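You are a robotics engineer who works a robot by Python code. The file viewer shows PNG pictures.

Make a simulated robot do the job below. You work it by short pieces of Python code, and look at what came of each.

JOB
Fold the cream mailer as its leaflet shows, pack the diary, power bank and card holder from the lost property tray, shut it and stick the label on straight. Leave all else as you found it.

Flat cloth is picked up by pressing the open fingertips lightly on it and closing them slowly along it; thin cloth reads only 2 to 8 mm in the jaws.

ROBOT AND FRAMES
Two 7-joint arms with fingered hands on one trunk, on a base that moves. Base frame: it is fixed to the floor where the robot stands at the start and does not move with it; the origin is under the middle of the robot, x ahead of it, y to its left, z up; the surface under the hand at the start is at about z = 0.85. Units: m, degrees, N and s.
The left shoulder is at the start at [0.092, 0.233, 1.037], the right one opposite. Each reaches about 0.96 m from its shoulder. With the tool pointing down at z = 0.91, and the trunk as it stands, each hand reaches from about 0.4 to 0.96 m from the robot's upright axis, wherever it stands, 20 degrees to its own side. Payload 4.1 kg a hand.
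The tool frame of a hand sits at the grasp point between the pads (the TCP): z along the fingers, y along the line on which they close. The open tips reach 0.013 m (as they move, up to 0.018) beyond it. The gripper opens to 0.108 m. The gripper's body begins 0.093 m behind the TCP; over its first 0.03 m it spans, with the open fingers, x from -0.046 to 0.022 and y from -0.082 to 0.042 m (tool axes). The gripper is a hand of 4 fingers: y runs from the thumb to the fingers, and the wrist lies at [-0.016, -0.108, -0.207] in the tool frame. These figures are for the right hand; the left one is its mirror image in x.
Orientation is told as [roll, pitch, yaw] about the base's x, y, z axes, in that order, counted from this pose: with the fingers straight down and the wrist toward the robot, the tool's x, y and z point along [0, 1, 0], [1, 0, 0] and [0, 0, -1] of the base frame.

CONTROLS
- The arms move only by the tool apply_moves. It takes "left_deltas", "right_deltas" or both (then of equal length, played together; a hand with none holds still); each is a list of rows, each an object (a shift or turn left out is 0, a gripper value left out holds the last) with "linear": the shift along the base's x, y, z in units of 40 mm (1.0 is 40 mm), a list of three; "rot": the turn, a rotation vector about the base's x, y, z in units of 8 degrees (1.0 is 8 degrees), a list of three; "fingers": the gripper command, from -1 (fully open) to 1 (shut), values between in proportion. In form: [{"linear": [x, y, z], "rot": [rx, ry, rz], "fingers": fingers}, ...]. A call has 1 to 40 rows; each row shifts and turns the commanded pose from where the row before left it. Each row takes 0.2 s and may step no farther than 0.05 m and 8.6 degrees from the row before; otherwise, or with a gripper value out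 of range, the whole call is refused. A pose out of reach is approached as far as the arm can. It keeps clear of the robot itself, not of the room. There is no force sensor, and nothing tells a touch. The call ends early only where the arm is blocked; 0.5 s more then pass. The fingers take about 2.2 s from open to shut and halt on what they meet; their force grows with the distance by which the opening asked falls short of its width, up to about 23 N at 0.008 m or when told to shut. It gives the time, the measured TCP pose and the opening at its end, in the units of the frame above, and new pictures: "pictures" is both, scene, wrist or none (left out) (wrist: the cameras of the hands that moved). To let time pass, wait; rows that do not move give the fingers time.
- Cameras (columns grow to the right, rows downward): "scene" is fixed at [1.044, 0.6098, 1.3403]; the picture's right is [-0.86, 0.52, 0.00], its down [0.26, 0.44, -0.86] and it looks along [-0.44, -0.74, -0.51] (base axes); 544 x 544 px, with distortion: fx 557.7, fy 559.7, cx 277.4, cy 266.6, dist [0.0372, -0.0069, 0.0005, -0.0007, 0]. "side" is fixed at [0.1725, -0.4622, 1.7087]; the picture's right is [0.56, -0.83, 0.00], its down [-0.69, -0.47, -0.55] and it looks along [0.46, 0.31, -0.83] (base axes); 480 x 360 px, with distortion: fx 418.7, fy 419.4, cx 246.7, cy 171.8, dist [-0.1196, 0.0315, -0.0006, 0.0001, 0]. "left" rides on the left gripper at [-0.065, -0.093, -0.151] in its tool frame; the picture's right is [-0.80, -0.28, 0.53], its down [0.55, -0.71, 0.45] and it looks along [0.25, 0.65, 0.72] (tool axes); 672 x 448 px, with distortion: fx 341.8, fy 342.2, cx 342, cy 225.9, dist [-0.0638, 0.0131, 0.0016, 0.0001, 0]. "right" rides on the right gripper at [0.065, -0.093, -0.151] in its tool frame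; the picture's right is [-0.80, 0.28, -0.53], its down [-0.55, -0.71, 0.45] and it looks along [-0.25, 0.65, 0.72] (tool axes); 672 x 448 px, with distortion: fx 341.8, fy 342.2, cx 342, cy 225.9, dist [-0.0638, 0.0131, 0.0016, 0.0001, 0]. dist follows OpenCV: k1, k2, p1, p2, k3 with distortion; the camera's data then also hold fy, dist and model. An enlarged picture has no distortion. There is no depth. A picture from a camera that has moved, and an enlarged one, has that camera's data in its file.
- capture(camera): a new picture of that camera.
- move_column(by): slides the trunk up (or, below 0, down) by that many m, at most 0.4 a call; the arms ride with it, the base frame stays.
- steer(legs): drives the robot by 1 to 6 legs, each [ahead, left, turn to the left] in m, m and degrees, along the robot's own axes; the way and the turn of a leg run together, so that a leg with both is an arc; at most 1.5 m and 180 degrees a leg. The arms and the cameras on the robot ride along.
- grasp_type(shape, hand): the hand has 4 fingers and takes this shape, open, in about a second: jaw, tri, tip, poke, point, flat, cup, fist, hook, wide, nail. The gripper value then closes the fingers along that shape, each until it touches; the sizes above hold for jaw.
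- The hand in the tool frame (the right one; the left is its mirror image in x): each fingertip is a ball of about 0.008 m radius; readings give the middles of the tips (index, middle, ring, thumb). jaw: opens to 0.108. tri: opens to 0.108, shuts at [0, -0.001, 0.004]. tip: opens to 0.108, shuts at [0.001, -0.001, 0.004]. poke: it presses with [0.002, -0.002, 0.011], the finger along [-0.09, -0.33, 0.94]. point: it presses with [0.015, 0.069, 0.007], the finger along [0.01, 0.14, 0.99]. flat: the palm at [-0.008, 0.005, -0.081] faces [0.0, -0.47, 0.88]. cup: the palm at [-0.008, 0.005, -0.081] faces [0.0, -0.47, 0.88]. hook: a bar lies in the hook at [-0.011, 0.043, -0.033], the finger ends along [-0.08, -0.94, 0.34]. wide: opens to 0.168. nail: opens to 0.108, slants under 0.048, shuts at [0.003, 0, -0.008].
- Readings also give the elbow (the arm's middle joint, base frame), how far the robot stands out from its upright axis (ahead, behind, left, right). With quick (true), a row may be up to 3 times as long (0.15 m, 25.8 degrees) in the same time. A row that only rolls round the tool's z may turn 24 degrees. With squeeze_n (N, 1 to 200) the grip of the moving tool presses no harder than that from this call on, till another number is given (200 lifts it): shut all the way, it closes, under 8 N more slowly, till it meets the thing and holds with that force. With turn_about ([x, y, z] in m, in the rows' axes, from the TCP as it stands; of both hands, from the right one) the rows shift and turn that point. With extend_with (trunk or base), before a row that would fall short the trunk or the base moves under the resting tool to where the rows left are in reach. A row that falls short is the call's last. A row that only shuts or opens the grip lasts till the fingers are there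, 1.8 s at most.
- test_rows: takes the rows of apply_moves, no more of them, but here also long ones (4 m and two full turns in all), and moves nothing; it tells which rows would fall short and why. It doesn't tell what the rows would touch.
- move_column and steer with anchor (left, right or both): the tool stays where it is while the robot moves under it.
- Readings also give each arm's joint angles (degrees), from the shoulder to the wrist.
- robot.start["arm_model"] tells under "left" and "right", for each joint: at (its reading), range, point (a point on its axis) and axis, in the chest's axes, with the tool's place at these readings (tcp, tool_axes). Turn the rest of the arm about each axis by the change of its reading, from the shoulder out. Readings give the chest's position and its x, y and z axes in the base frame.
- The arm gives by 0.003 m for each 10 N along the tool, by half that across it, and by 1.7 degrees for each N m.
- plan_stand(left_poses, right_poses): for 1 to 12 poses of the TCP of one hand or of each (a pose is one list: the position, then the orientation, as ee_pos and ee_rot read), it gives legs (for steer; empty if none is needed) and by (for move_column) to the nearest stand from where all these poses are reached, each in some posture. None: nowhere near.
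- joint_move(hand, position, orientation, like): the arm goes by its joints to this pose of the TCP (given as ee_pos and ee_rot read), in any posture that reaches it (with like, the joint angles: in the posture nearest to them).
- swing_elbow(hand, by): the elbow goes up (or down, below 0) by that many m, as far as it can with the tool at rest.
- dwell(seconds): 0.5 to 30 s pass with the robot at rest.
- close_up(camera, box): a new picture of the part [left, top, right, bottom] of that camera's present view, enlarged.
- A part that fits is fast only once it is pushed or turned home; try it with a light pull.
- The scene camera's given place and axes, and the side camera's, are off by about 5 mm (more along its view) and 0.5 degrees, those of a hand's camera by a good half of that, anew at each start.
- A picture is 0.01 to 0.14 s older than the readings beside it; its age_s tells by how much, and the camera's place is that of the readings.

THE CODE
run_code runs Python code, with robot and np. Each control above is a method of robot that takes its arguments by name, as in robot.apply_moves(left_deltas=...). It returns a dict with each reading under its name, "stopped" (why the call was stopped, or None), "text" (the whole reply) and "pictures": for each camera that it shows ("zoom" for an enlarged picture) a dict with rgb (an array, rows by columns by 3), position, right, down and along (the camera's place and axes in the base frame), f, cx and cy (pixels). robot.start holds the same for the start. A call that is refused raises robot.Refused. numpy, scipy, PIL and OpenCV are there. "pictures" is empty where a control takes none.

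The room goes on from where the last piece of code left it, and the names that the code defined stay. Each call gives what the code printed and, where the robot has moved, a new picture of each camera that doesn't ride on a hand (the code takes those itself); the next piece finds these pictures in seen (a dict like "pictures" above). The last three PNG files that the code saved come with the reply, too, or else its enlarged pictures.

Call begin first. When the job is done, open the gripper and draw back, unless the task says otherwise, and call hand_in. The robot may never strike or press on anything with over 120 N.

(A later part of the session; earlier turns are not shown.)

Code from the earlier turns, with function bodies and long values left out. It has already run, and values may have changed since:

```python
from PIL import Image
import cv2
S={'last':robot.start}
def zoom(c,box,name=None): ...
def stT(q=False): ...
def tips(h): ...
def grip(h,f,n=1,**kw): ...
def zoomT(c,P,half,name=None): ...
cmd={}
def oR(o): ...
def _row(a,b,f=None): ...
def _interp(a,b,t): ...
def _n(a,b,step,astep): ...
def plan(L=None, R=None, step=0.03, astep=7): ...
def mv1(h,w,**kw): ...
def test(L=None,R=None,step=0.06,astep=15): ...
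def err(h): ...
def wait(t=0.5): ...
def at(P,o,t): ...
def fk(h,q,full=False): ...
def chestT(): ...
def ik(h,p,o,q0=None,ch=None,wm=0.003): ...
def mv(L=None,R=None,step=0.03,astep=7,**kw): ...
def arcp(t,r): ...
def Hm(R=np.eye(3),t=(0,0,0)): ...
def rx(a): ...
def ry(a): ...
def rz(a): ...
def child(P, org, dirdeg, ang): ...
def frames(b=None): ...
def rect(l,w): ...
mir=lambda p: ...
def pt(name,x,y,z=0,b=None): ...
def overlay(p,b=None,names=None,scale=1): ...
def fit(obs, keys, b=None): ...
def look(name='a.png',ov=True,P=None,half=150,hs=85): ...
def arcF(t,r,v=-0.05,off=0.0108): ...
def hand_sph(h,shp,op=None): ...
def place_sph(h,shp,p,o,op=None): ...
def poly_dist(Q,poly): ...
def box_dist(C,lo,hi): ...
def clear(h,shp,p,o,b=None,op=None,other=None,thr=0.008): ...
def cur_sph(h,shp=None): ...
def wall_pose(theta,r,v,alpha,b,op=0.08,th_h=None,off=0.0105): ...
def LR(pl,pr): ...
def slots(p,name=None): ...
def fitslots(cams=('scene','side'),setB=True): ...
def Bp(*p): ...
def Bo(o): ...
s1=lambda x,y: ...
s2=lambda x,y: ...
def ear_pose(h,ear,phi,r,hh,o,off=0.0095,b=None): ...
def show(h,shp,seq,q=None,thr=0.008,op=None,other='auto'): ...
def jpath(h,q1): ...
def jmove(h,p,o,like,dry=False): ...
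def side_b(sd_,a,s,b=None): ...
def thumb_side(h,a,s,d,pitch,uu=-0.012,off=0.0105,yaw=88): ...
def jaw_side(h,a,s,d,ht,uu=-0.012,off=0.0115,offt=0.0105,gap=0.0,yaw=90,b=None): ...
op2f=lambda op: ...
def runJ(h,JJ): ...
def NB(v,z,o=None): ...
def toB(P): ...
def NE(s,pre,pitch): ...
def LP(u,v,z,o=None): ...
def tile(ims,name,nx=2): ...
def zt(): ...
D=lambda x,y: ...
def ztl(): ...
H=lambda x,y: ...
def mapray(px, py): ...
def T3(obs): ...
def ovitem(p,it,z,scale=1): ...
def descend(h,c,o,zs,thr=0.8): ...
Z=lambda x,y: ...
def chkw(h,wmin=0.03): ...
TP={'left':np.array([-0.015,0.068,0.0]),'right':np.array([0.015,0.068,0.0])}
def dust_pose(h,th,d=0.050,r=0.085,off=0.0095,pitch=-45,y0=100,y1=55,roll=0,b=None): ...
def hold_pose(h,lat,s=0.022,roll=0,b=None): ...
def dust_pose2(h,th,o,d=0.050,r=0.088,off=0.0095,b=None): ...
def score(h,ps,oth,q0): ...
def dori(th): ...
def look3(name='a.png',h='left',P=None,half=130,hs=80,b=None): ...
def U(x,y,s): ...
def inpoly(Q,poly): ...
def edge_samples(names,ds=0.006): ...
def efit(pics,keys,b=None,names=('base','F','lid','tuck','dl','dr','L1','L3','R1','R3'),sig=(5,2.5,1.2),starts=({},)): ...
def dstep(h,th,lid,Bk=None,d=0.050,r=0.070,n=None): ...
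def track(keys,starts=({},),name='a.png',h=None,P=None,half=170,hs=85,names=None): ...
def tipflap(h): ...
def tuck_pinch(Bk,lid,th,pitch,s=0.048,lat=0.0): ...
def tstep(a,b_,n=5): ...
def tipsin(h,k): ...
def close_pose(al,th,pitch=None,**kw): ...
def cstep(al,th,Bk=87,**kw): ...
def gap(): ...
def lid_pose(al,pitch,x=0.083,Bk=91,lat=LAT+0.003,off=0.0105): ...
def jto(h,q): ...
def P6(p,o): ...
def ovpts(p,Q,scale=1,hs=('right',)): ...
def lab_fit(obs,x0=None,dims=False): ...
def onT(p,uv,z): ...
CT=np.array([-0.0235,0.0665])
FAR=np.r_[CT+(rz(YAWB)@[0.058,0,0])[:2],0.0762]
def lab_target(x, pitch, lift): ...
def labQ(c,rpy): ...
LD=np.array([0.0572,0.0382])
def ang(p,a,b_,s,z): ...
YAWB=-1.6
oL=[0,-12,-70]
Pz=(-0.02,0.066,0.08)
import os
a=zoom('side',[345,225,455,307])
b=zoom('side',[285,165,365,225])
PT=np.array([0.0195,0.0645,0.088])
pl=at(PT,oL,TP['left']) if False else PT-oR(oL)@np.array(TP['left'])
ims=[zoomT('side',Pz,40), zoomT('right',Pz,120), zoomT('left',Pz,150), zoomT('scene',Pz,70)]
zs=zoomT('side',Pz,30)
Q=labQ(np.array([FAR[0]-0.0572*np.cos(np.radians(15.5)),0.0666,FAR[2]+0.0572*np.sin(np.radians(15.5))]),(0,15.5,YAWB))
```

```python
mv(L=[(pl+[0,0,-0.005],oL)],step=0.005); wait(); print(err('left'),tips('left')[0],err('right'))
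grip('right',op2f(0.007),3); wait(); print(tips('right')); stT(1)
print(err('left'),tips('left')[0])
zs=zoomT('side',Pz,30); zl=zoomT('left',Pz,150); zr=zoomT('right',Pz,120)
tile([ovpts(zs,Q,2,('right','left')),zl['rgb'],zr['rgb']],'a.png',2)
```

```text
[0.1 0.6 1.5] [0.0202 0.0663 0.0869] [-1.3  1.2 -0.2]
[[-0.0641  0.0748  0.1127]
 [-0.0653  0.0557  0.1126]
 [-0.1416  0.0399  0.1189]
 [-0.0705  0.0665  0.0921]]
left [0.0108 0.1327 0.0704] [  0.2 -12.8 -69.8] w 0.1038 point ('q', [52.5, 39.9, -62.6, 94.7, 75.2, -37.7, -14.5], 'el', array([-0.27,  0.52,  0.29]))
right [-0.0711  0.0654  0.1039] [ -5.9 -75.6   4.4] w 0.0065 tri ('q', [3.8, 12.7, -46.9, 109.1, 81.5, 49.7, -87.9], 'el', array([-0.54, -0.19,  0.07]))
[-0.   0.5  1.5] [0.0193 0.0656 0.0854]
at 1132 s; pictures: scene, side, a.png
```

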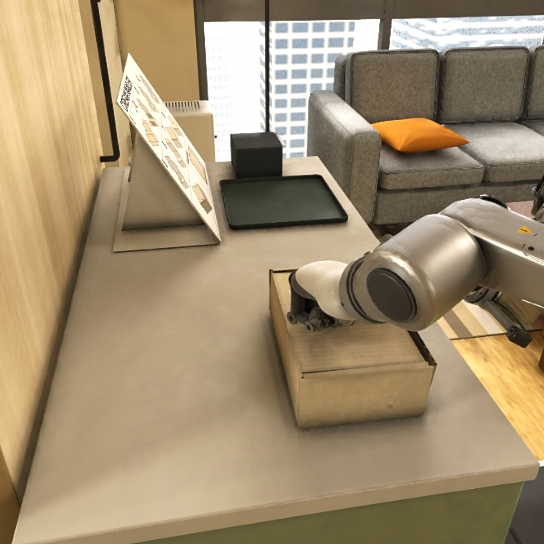

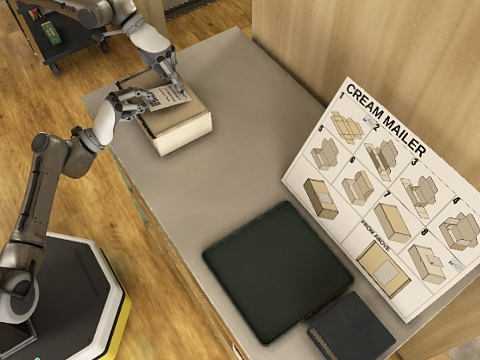

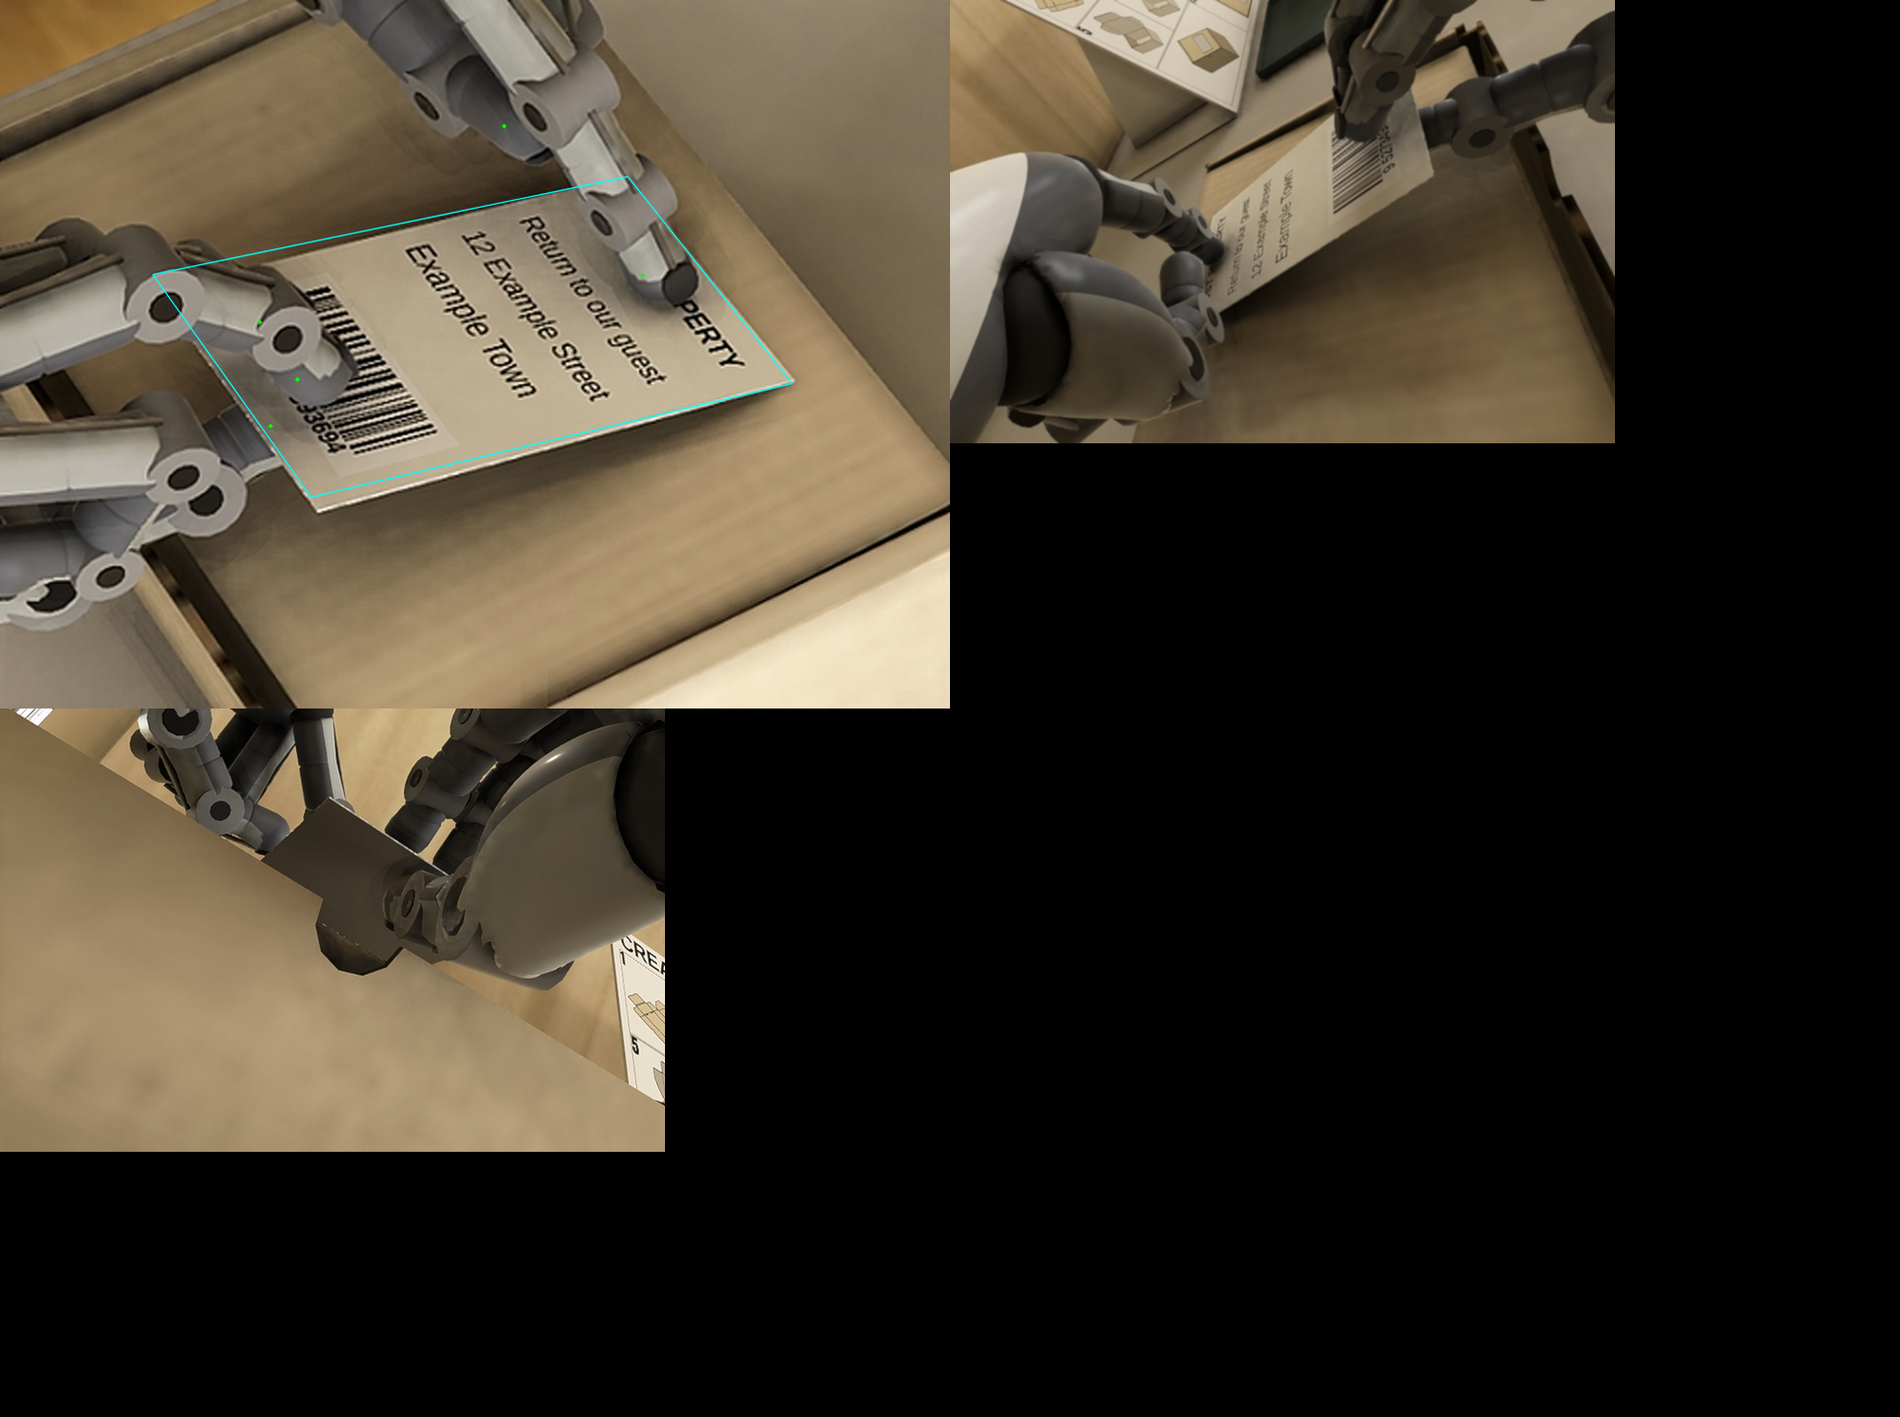

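```python
p0,R0=cmd['right']; p0=p0.copy(); R0=R0.copy()
test(R=[(p0+[-0.035,0.001,0],R0)],step=0.005)
mv(R=[(p0+[-0.010,0.0003,0],R0)],step=0.002); wait()
print(err('left'),tips('left')[0],err('right'),tips('right')[3])
zs=zoomT('side',Pz,30); zl=zoomT('left',Pz,150); zr=zoomT('right',Pz,120)
QF=labQ(np.array([CT[0],CT[1],0.0755]),(0,0,YAWB))
tile([ovpts(zs,QF,2,('right','left')),zl['rgb']],'a.png',2)
```

```text
8 rows: every row is in reach
right fingertips at the last pose, as now bent (base frame): [[0.597, 0.162, 0.963], [0.589, 0.144, 0.964], [0.512, 0.156, 0.969], [0.588, 0.156, 0.943]]
[-0.   0.8  1.7] [-0.0021  0.1269  0.1384] [-0.2  3.5  1.1] [-0.0685  0.0688  0.1029]
at 1134 s; pictures: scene, side, a.png
```

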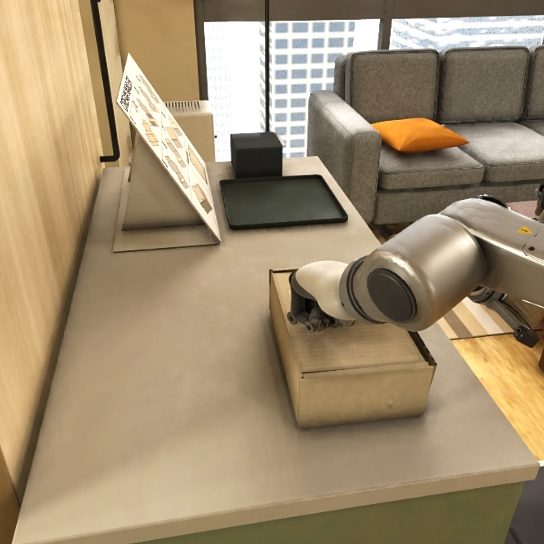

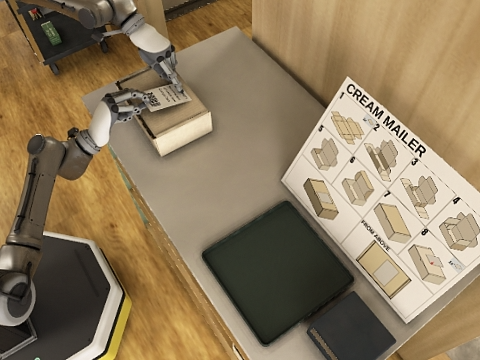

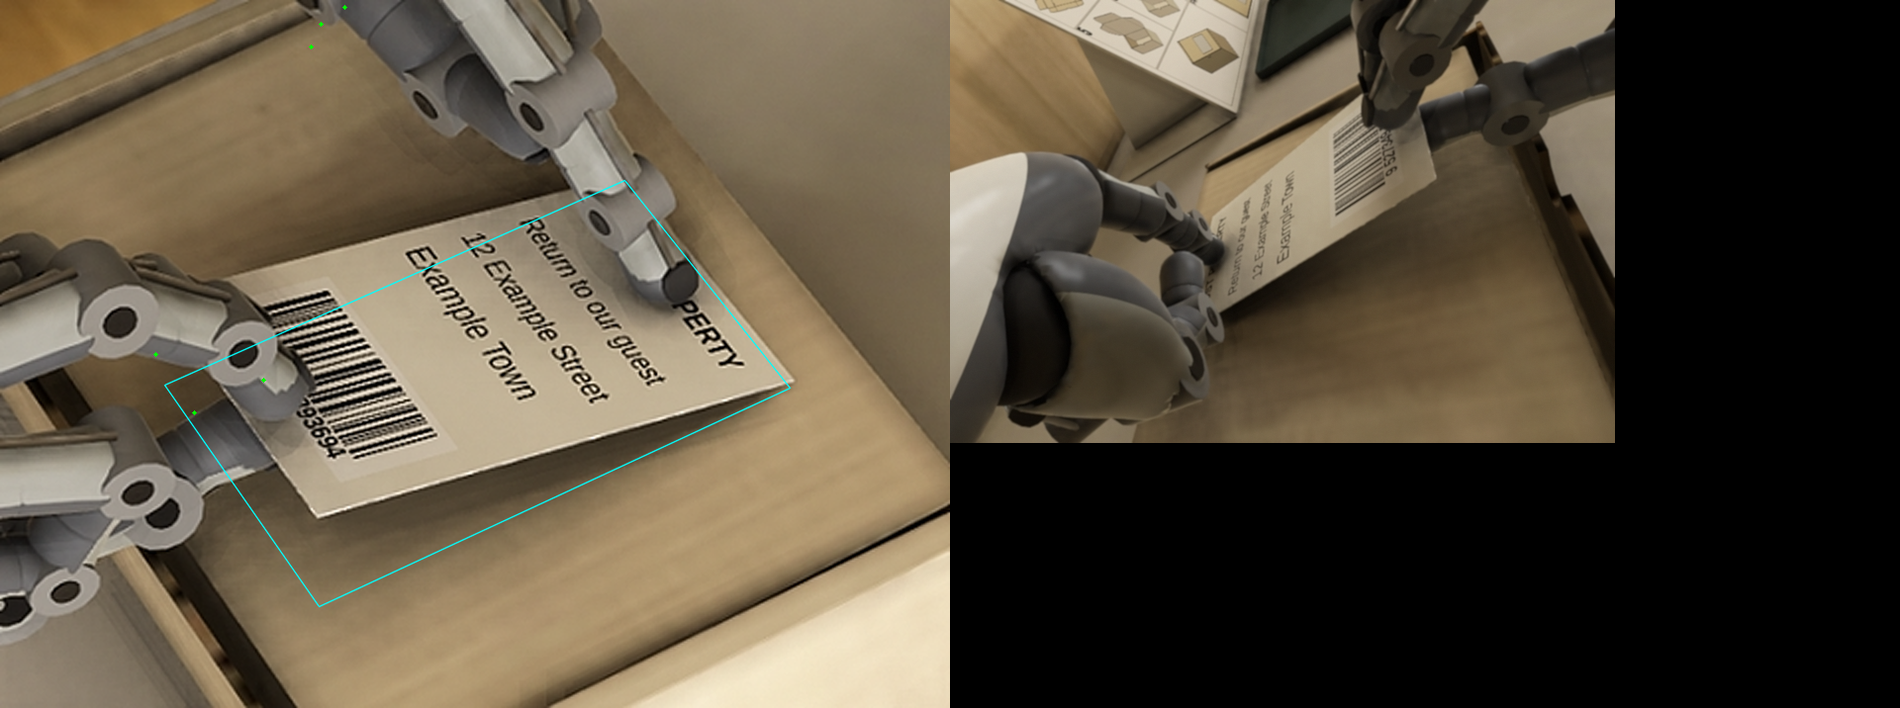

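```python
print(S['last']['text'])
wait(); print(tips('left'),tips('right'),err('left'),err('right'))
print(S['last']['text'])
```

```text
time_s: 1134.4
left_ee_pos: [0.7186, 0.1755, 0.9206]
left_ee_rot: [0.2, -12.8, -90.5]
left_width: 0.0001
left_shape: point
left_fingertips: [[-0.0152, 0.0676, -0.0001], [0.0103, -0.0075, -0.0614], [0.0273, -0.0109, -0.0673], [-0.0114, 0.034, -0.0285]]
left_joint angles: [52.5, 39.9, -62.6, 94.7, 75.4, -37.6, -14.7]
left_elbow: [0.5917, 0.6364, 1.1452]
right_ee_pos: [0.6106, 0.147, 0.9552]
right_ee_rot: [-6.0, -75.6, -16.4]
right_width: 0.0069
right_shape: tri
right_fingertips: [[0.0093, 0.0104, 0.0043], [-0.0098, 0.0097, 0.0037], [-0.0275, -0.0034, -0.0713], [0.0014, -0.0113, 0.0035]]
right_joint angles: [2.7, 12.8, -47.5, 110.0, 80.9, 49.9, -88.2]
right_elbow: [0.0806, 0.0714, 0.9246]
trunk travel left (down, up): [-0.808, 0.132]
robot x, y, heading: [0.0857, 0.3861, -21.2]
stands out: [0.718, 0.289, 0.491, 0.373]
chest position: [0.0884, 0.3888, 1.3007]
chest axes: [[0.933, -0.3599, -0.0031], [0.3599, 0.933, -0.0004], [0.0031, -0.0007, 1.0]]
[[-0.0022  0.1269  0.1382]
 [ 0.0004  0.1944  0.0641]
 [ 0.0145  0.2056  0.0606]
 [-0.0086  0.1555  0.1052]] [[-0.0867  0.0778  0.1139]
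 [-0.0874  0.0587  0.1133]
 [-0.1125  0.0412  0.0414]
 [-0.0684  0.0687  0.103 ]] [-0.1  0.7  1.5] [-0.2  3.4  1.2]
time_s: 1134.9
left_ee_pos: [0.7185, 0.1755, 0.9204]
left_ee_rot: [0.2, -12.8, -90.5]
left_width: 0.1039
left_shape: point
left_fingertips: [[-0.0152, 0.0676, -0.0001], [0.0103, -0.0075, -0.0614], [0.0273, -0.0109, -0.0673], [-0.0114, 0.034, -0.0285]]
left_joint angles: [52.5, 39.9, -62.6, 94.7, 75.3, -37.7, -14.6]
left_elbow: [0.5917, 0.6364, 1.1452]
right_ee_pos: [0.6106, 0.1469, 0.9553]
right_ee_rot: [-6.0, -75.6, -16.4]
right_width: 0.0068
right_shape: tri
right_fingertips: [[0.0093, 0.0104, 0.0043], [-0.0098, 0.0097, 0.0037], [-0.0275, -0.0034, -0.0713], [0.0014, -0.0113, 0.0035]]
right_joint angles: [2.7, 12.8, -47.5, 110.0, 80.9, 49.9, -88.2]
right_elbow: [0.0806, 0.0714, 0.9246]
trunk travel left (down, up): [-0.808, 0.132]
robot x, y, heading: [0.0857, 0.3861, -21.2]
stands out: [0.718, 0.289, 0.491, 0.373]
chest position: [0.0884, 0.3887, 1.3007]
chest axes: [[0.933, -0.3599, -0.0032], [0.3599, 0.933, -0.0004], [0.0031, -0.0008, 1.0]]
at 1135 s; pictures: scene, side
```

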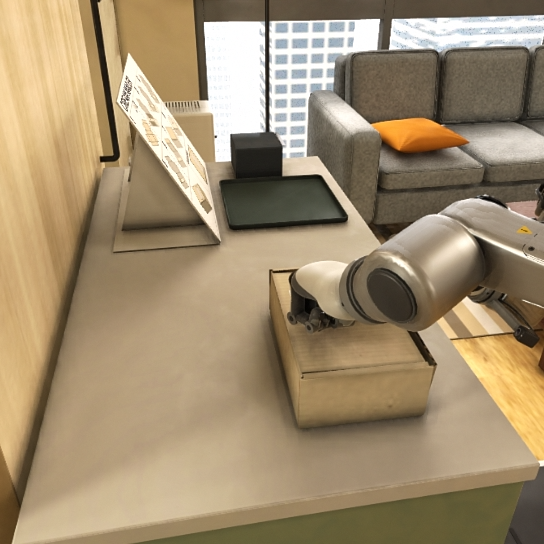

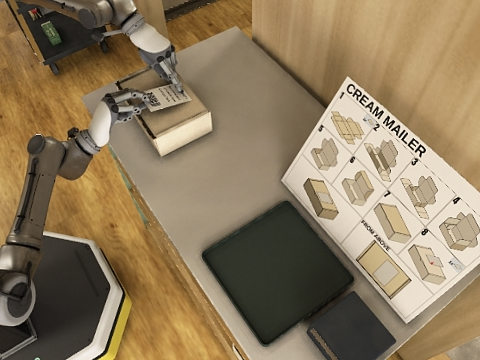

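```python
Rr=R0.copy(); pr0=p0.copy()
R0=np.array([[0,1,0],[1,0,0],[0,0,-1.]])
print(tips('left'),tips('right')); print(oR(oL)); print(cmd); stT(1)
```

```text
[[0.0192 0.0658 0.0854]
 [0.013  0.156  0.1286]
 [0.0273 0.1662 0.1337]
 [0.0092 0.1037 0.1057]] [[-0.0731  0.0773  0.1141]
 [-0.0744  0.0582  0.114 ]
 [-0.1507  0.0427  0.1204]
 [-0.0795  0.0691  0.0935]]
[[ 0.9397  0.3345  0.0711]
 [ 0.342  -0.9192 -0.1954]
 [-0.      0.2079 -0.9781]]
{'left': (array([0.0108, 0.1321, 0.0689]), array([[ 0.9397,  0.3345,  0.0711],
       [ 0.342 , -0.9192, -0.1954],
       [-0.    ,  0.2079, -0.9781]])), 'right': (array([-0.0799,  0.0646,  0.1041]), array([[ 0.0175,  0.2441,  0.9696],
       [ 0.9996,  0.0183, -0.0226],
       [-0.0232,  0.9696, -0.2436]]))}
left [0.0107 0.1329 0.0704] [  0.2 -12.8 -69.8] w 0.1039 point ('q', [52.5, 39.9, -62.6, 94.7, 75.3, -37.7, -14.6], 'el', array([-0.27,  0.52,  0.3 ]))
right [-0.0801  0.068   0.1053] [ -6.  -75.6   4.3] w 0.0068 tri ('q', [2.7, 12.8, -47.5, 110.0, 80.9, 49.9, -88.2], 'el', array([-0.55, -0.19,  0.07]))
at 1135 s; pictures: none, as the robot has not moved
```

```python
mv(R=[(pr0+[-0.017,-0.001,-0.001],Rr)],step=0.002); wait()
print(err('left'),tips('left')[0],err('right'),tips('right')[3])
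zs=zoomT('side',Pz,30); zl=zoomT('left',Pz,150); zr=zoomT('right',Pz,120)
def Qinc(a): return labQ(np.array([FAR[0]+0.0005-0.0572*np.cos(np.radians(a)),0.0666,FAR[2]+0.0572*np.sin(np.radians(a))]),(0,a,YAWB))
tile([ovpts(zs,Qinc(11),2,('right','left')),ovpts(zl,Qinc(11),1.4,('right','left'))],'a.png',2)
```

```text
[-0.2  0.9  1.5] [0.0192 0.0657 0.0847] [-1.1  2.  -0.6] [-0.0874  0.0664  0.0907]
at 1137 s; pictures: scene, side, a.png
```

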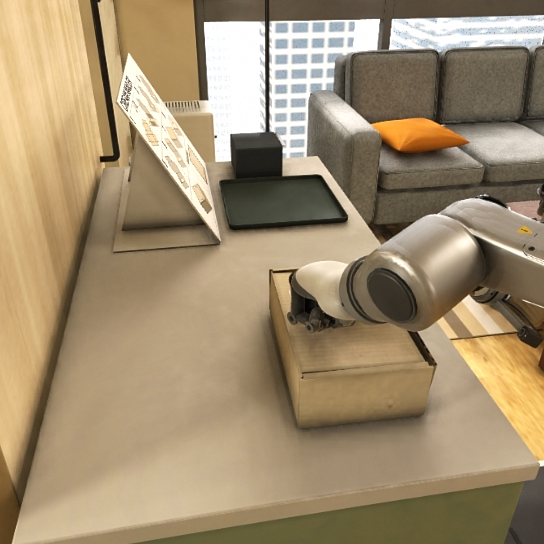

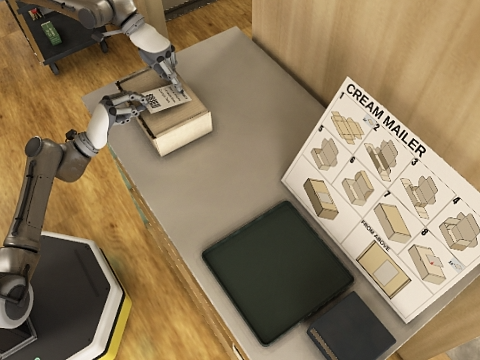

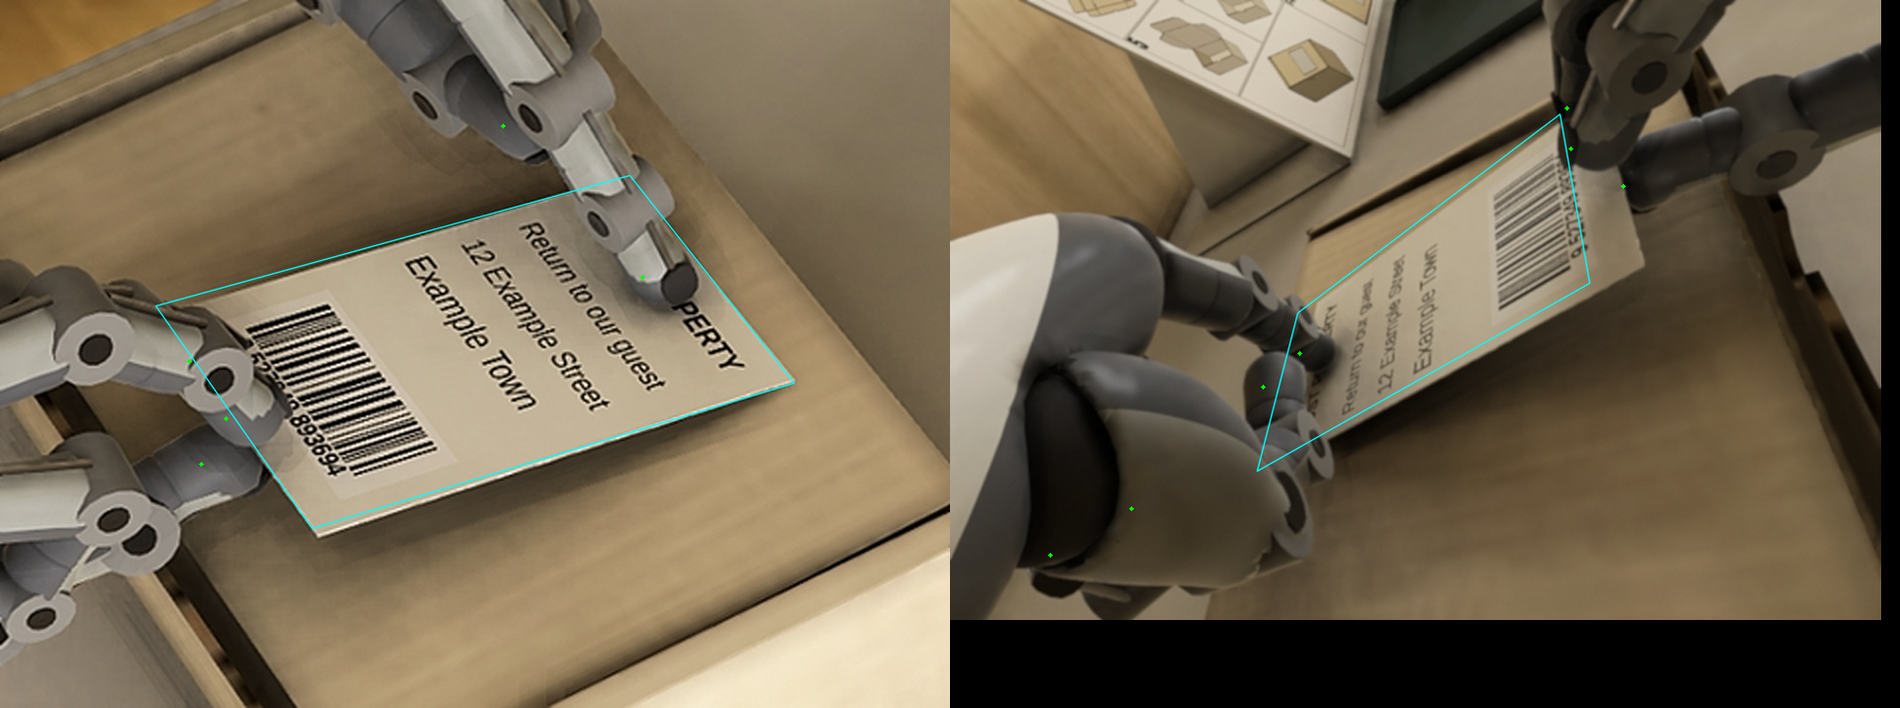

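```python
mv(R=[(pr0+[-0.020,-0.001,-0.003],Rr),(pr0+[-0.030,-0.001,-0.003],Rr)],step=0.0015); wait()
print(err('left'),tips('left')[0],err('right'),tips('right')[3])
zs=zoomT('side',Pz,36); zl=zoomT('left',Pz,150); zr=zoomT('right',Pz,120)
Image.fromarray(ovpts(zs,Qinc(0),3,('right','left'))).save('a.png')
```

```text
[ 0.6  2.3 -0.6] [0.0203 0.0666 0.0828] [0.  2.6 0.3] [-0.1006  0.0663  0.0886]
at 1140 s; pictures: scene, side, a.png
```

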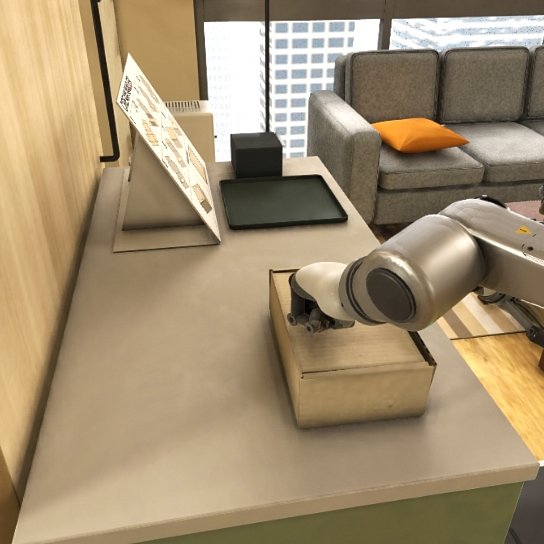

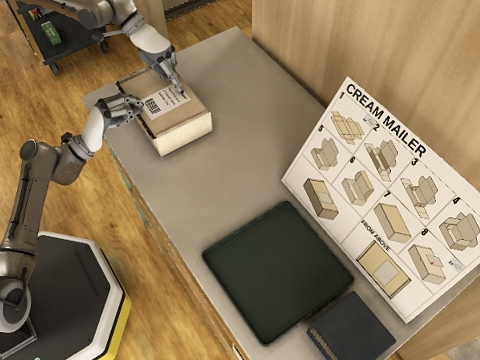

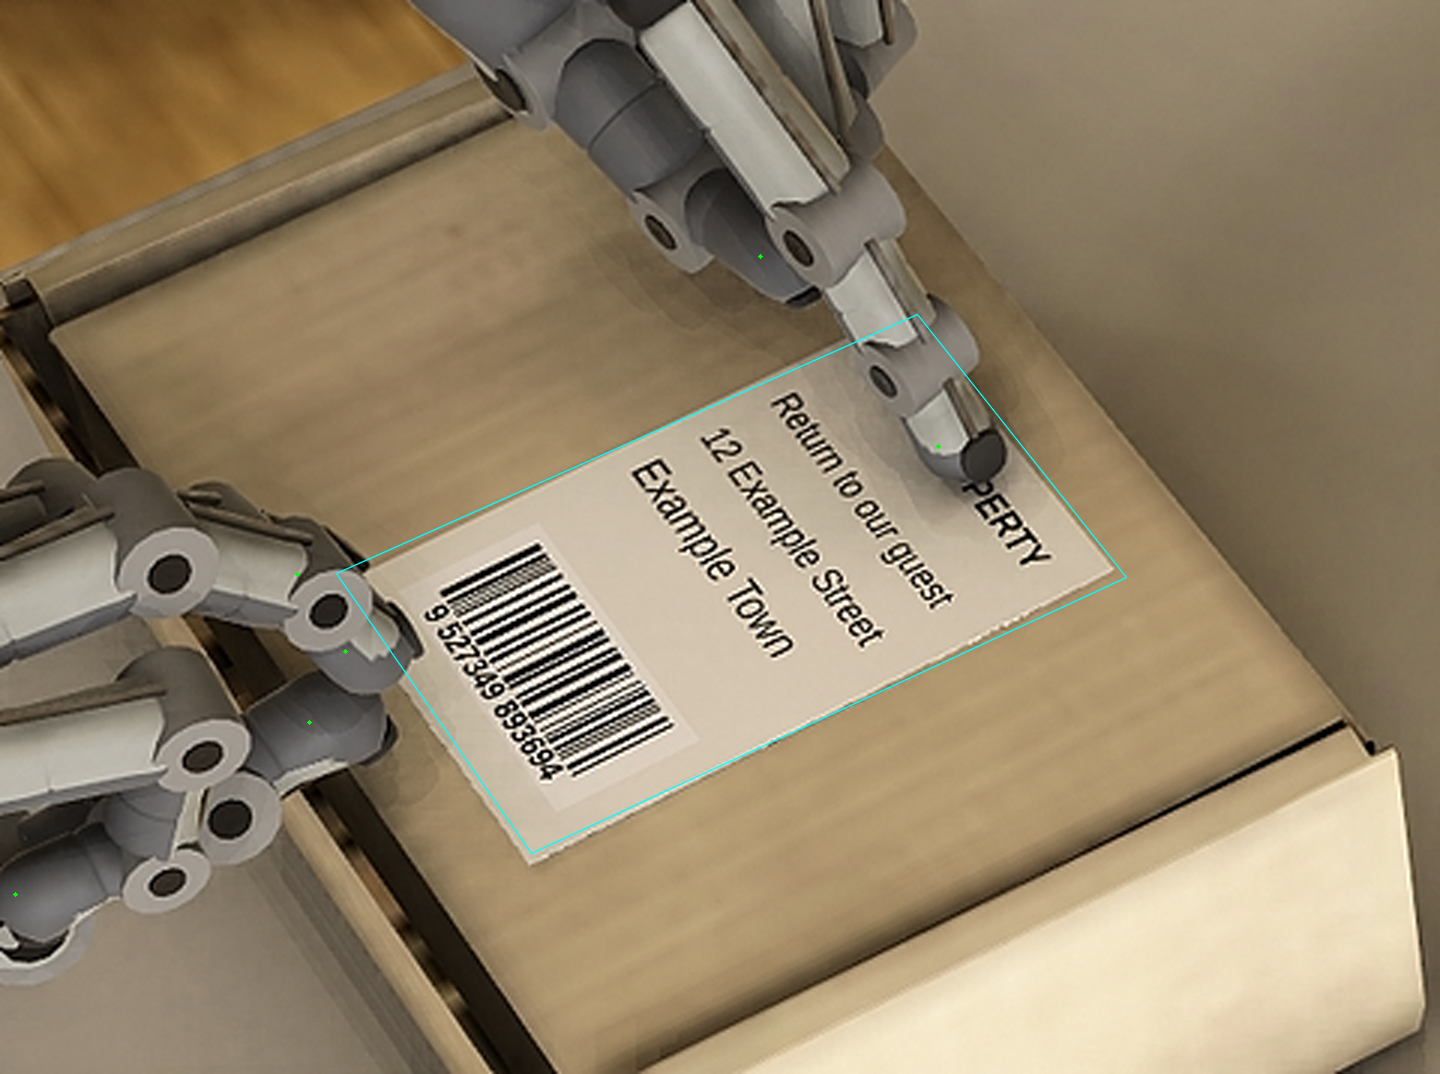

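```python
test(R=[(pr0+[-0.045,-0.001,0.015],Rr),(pr0+[-0.075,-0.02,0.05],Rr)],step=0.01)
def onLid(p,uv):
    z=0.075
    for _ in range(3):
        P=onT(p,uv,z); z=0.076+(P[0]-0.05)*(0.002/0.1465)
    return P
def angL(p,a,b_,s):
    A=onLid(p,U(*a,s));B_=onLid(p,U(*b_,s)); d=B_-A
    return np.degrees(np.arctan2(-d[0],d[1])).round(2) if abs(d[1])>abs(d[0]) else np.degrees(np.arctan2(d[1],d[0])).round(2), A[:2].round(4),B_[:2].round(4)
print('label right',angL(zs,(529,865),(1115,569),3))
print('label left',angL(zs,(385,563),(845,347),3))
print('label far',angL(zs,(1115,569),(1005,430),3))
print('label near',angL(zs,(529,865),(415,695),3))
print('lid right',angL(zs,(1040,872),(1340,722),3))
print('lid left',angL(zs,(50,328),(510,117),3))
print('lid front',angL(zs,(555,1070),(50,328),3))
print('lid back',angL(zs,(1340,715),(885,145),3))
```

```text
8 rows: every row is in reach
right fingertips at the last pose, as now bent (base frame): [[0.552, 0.156, 1.014], [0.544, 0.138, 1.014], [0.476, 0.147, 1.012], [0.542, 0.149, 0.992]]
label right (np.float64(0.08), array([-0.0815,  0.0297]), array([0.0334, 0.0299]))
label left (np.float64(-0.83), array([-0.0697,  0.1055]), array([0.0215, 0.1042]))
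label far (np.float64(-1.67), array([0.0334, 0.0299]), array([0.0346, 0.0698]))
label near (np.float64(-2.4), array([-0.0815,  0.0297]), array([-0.0796,  0.075 ]))
lid right (np.float64(-1.07), array([-0.0121, -0.0218]), array([ 0.0467, -0.0229]))
lid left (np.float64(-0.15), array([-0.0927,  0.192 ]), array([0.0002, 0.1917]))
lid front (np.float64(-1.68), array([-0.0986, -0.0118]), array([-0.0927,  0.192 ]))
lid back (np.float64(-1.86), array([ 0.0475, -0.0215]), array([0.0529, 0.1448]))
at 1140 s; pictures: scene, side
```

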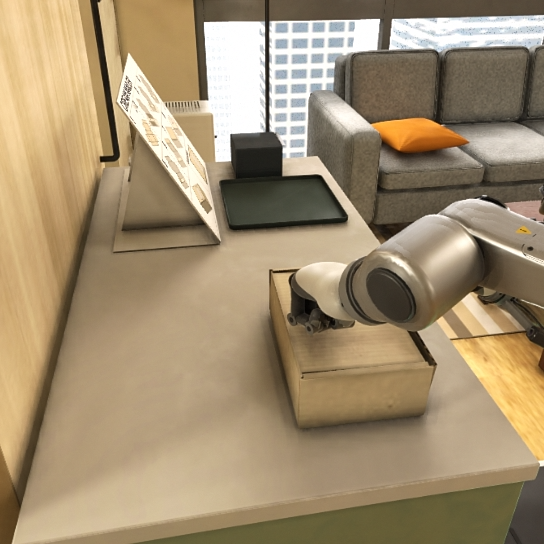

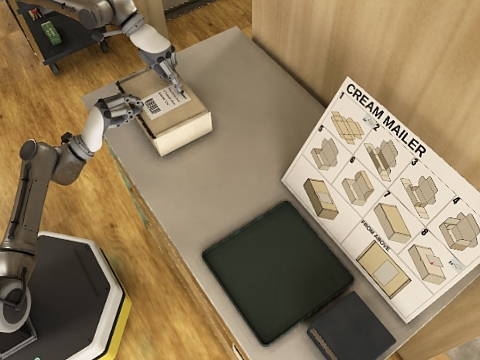

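```python
mv(R=[(pr0+[-0.045,-0.001,0.015],Rr),(pr0+[-0.075,-0.02,0.05],Rr)],step=0.01); wait()
for dz in (-0.007,-0.009,-0.011):
    mv(L=[(pl+[0,0,dz],oL)],step=0.005); wait(); print(dz,err('left'),tips('left')[0])
wait(1.5)
zs=zoomT('side',Pz,45); zl=zoomT('left',Pz,200); zr=zoomT('right',Pz,150)
tile([ovpts(zs,Qinc(0),2,('right','left')),zl['rgb'],zr['rgb']],'a.png',2)
```

```text
-0.007 [ 1.6 -0.4 -0.6] [0.0214 0.0645 0.0815]
-0.009 [0.4 1.8 1.2] [0.0206 0.0664 0.0811]
-0.011 [-1.1  0.3  1.1] [0.0186 0.0656 0.0803]
at 1147 s; pictures: scene, side, a.png
```

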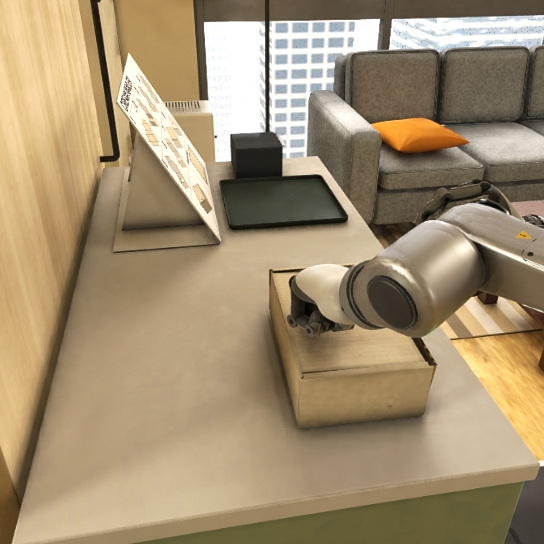

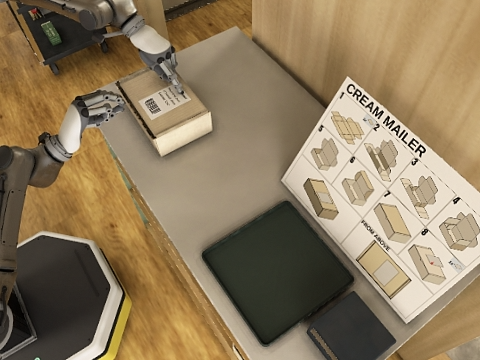

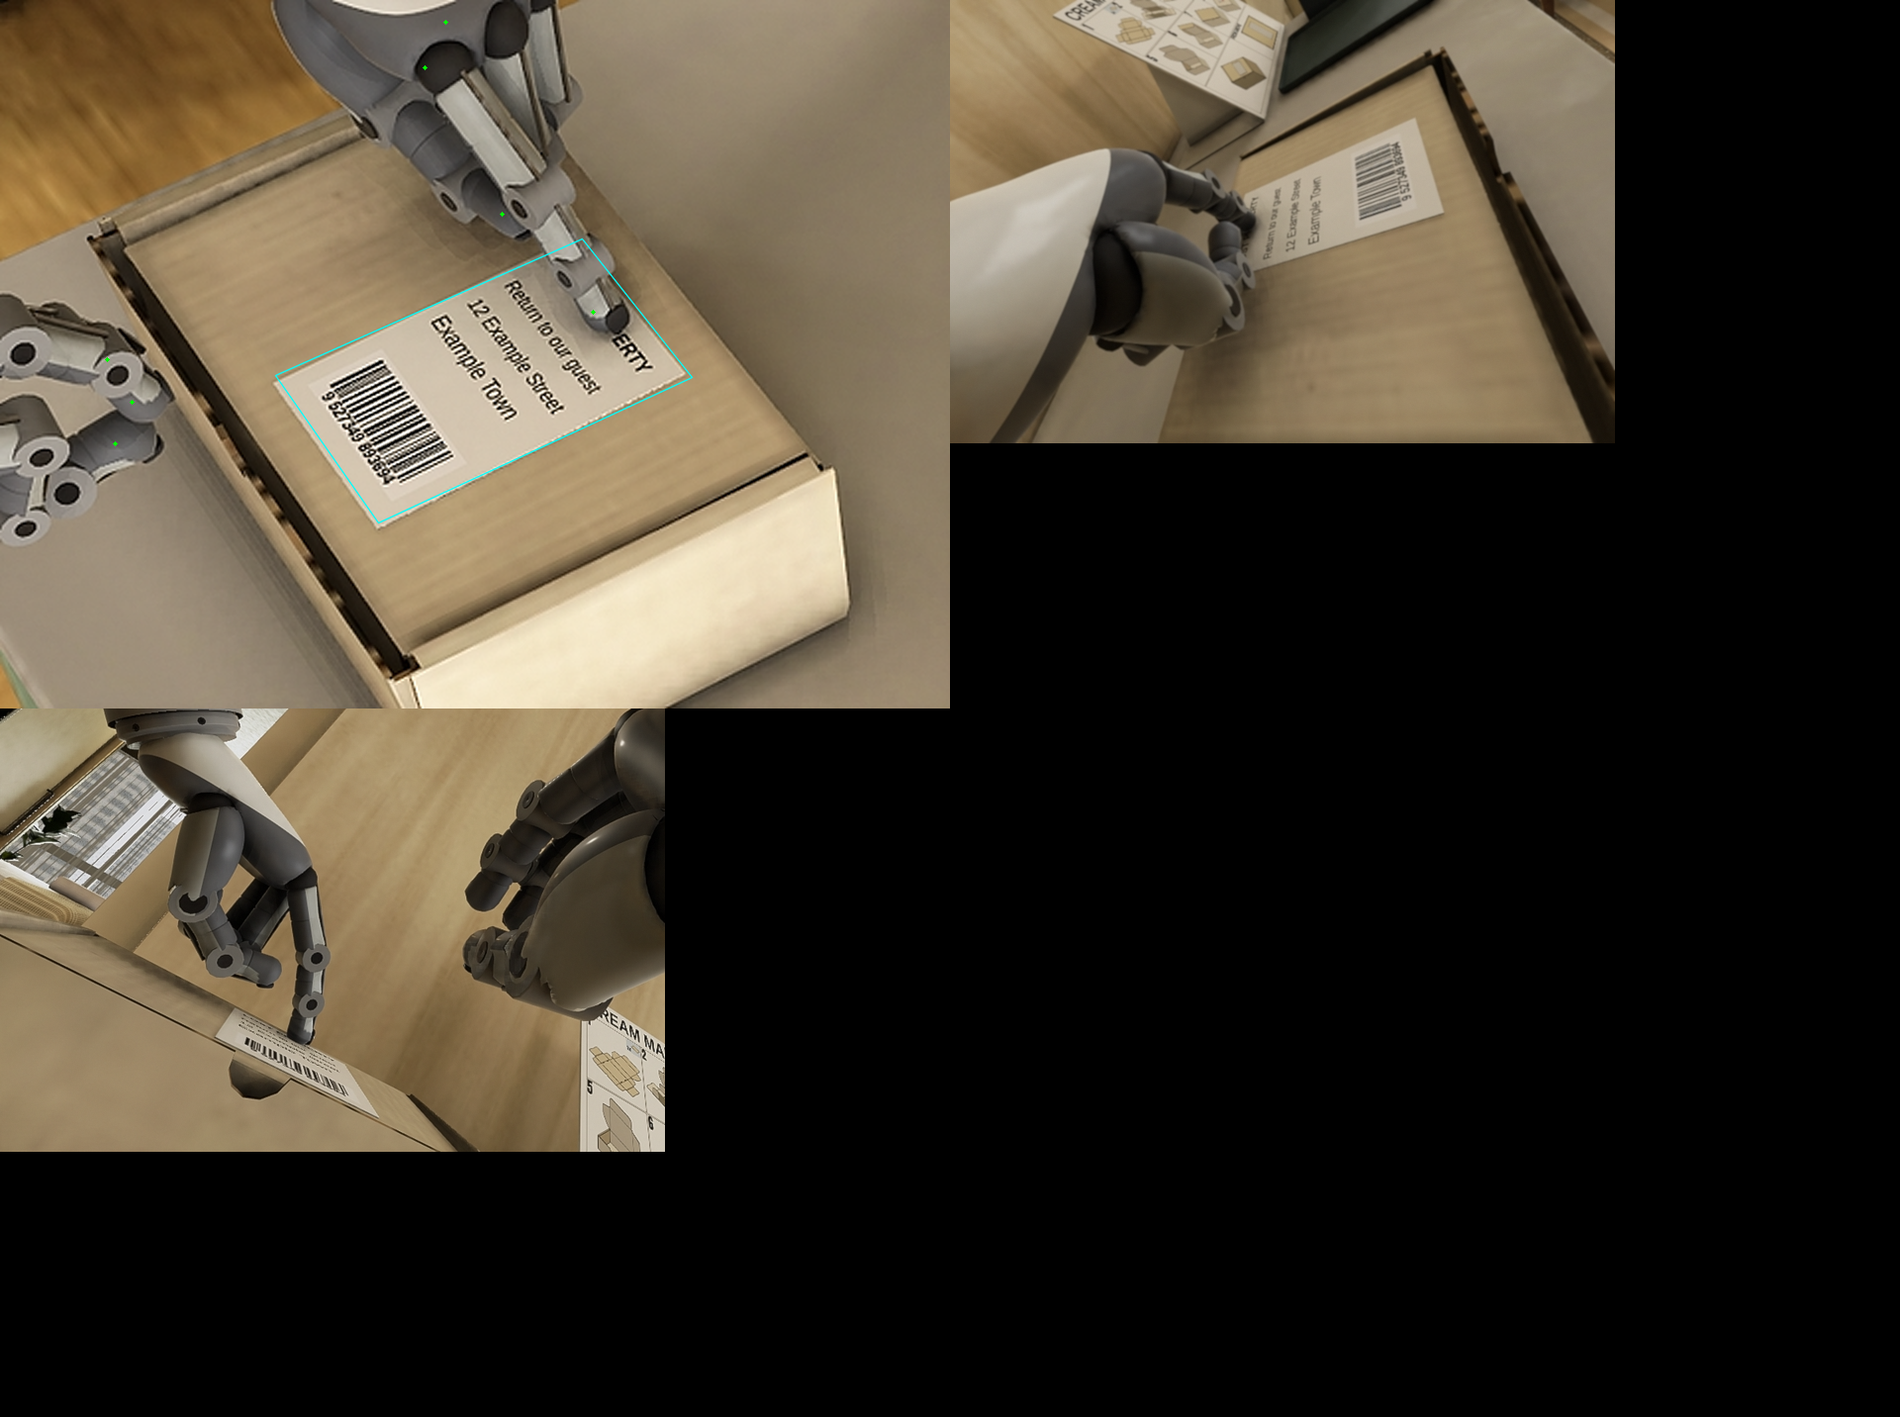

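```python
test(R=[(pr0+[-0.085,-0.07,0.08],Rr)],step=0.02)
mv(R=[(pr0+[-0.085,-0.07,0.08],Rr)],step=0.02)
tl=oR(oL)@np.array(TP['left'])
def press(uv,thr=1.5,zmin=0.071,hold=1.0,z0=0.087):
    p=cmd['left'][0]+tl
    mv(L=[(np.r_[p[:2],0.100]-tl,oL)],step=0.008)
    mv(L=[(np.r_[uv,0.100]-tl,oL)],step=0.02)
    mv(L=[(np.r_[uv,z0]-tl,oL)],step=0.006)
    z=z0
    while z>zmin:
        z-=0.0025
        mv(L=[(np.r_[uv,z]-tl,oL)],step=0.005); wait(); e=err('left'); print(round(z,4),e,tips('left')[0])
        if e[2]>thr: break
    wait(hold)
press((-0.0255,0.0665),thr=1.8,hold=1.5)
zs=zoomT('side',Pz,45); zl=zoomT('left',Pz,200); zr=zoomT('right',Pz,150)
tile([ovpts(zs,Qinc(0),2,('right','left')),zl['rgb'],zr['rgb']],'a.png',2)
```

```text
3 rows: every row is in reach
right fingertips at the last pose, as now bent (base frame): [[0.525, 0.113, 1.044], [0.517, 0.095, 1.044], [0.449, 0.104, 1.042], [0.515, 0.106, 1.022]]
0.0845 [ 0.8  0.  -1.7] [-0.0249  0.0669  0.0827]
0.082 [-0.5  0.7 -2. ] [-0.0261  0.0676  0.08  ]
0.0795 [-0.2  0.3  0.4] [-0.0255  0.0675  0.0802]
0.077 [ 1.  -0.4  0.5] [-0.0248  0.0663  0.0791]
0.0745 [ 0.5 -1.   2.1] [-0.0248  0.0656  0.078 ]
at 1158 s; pictures: scene, side, a.png
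```

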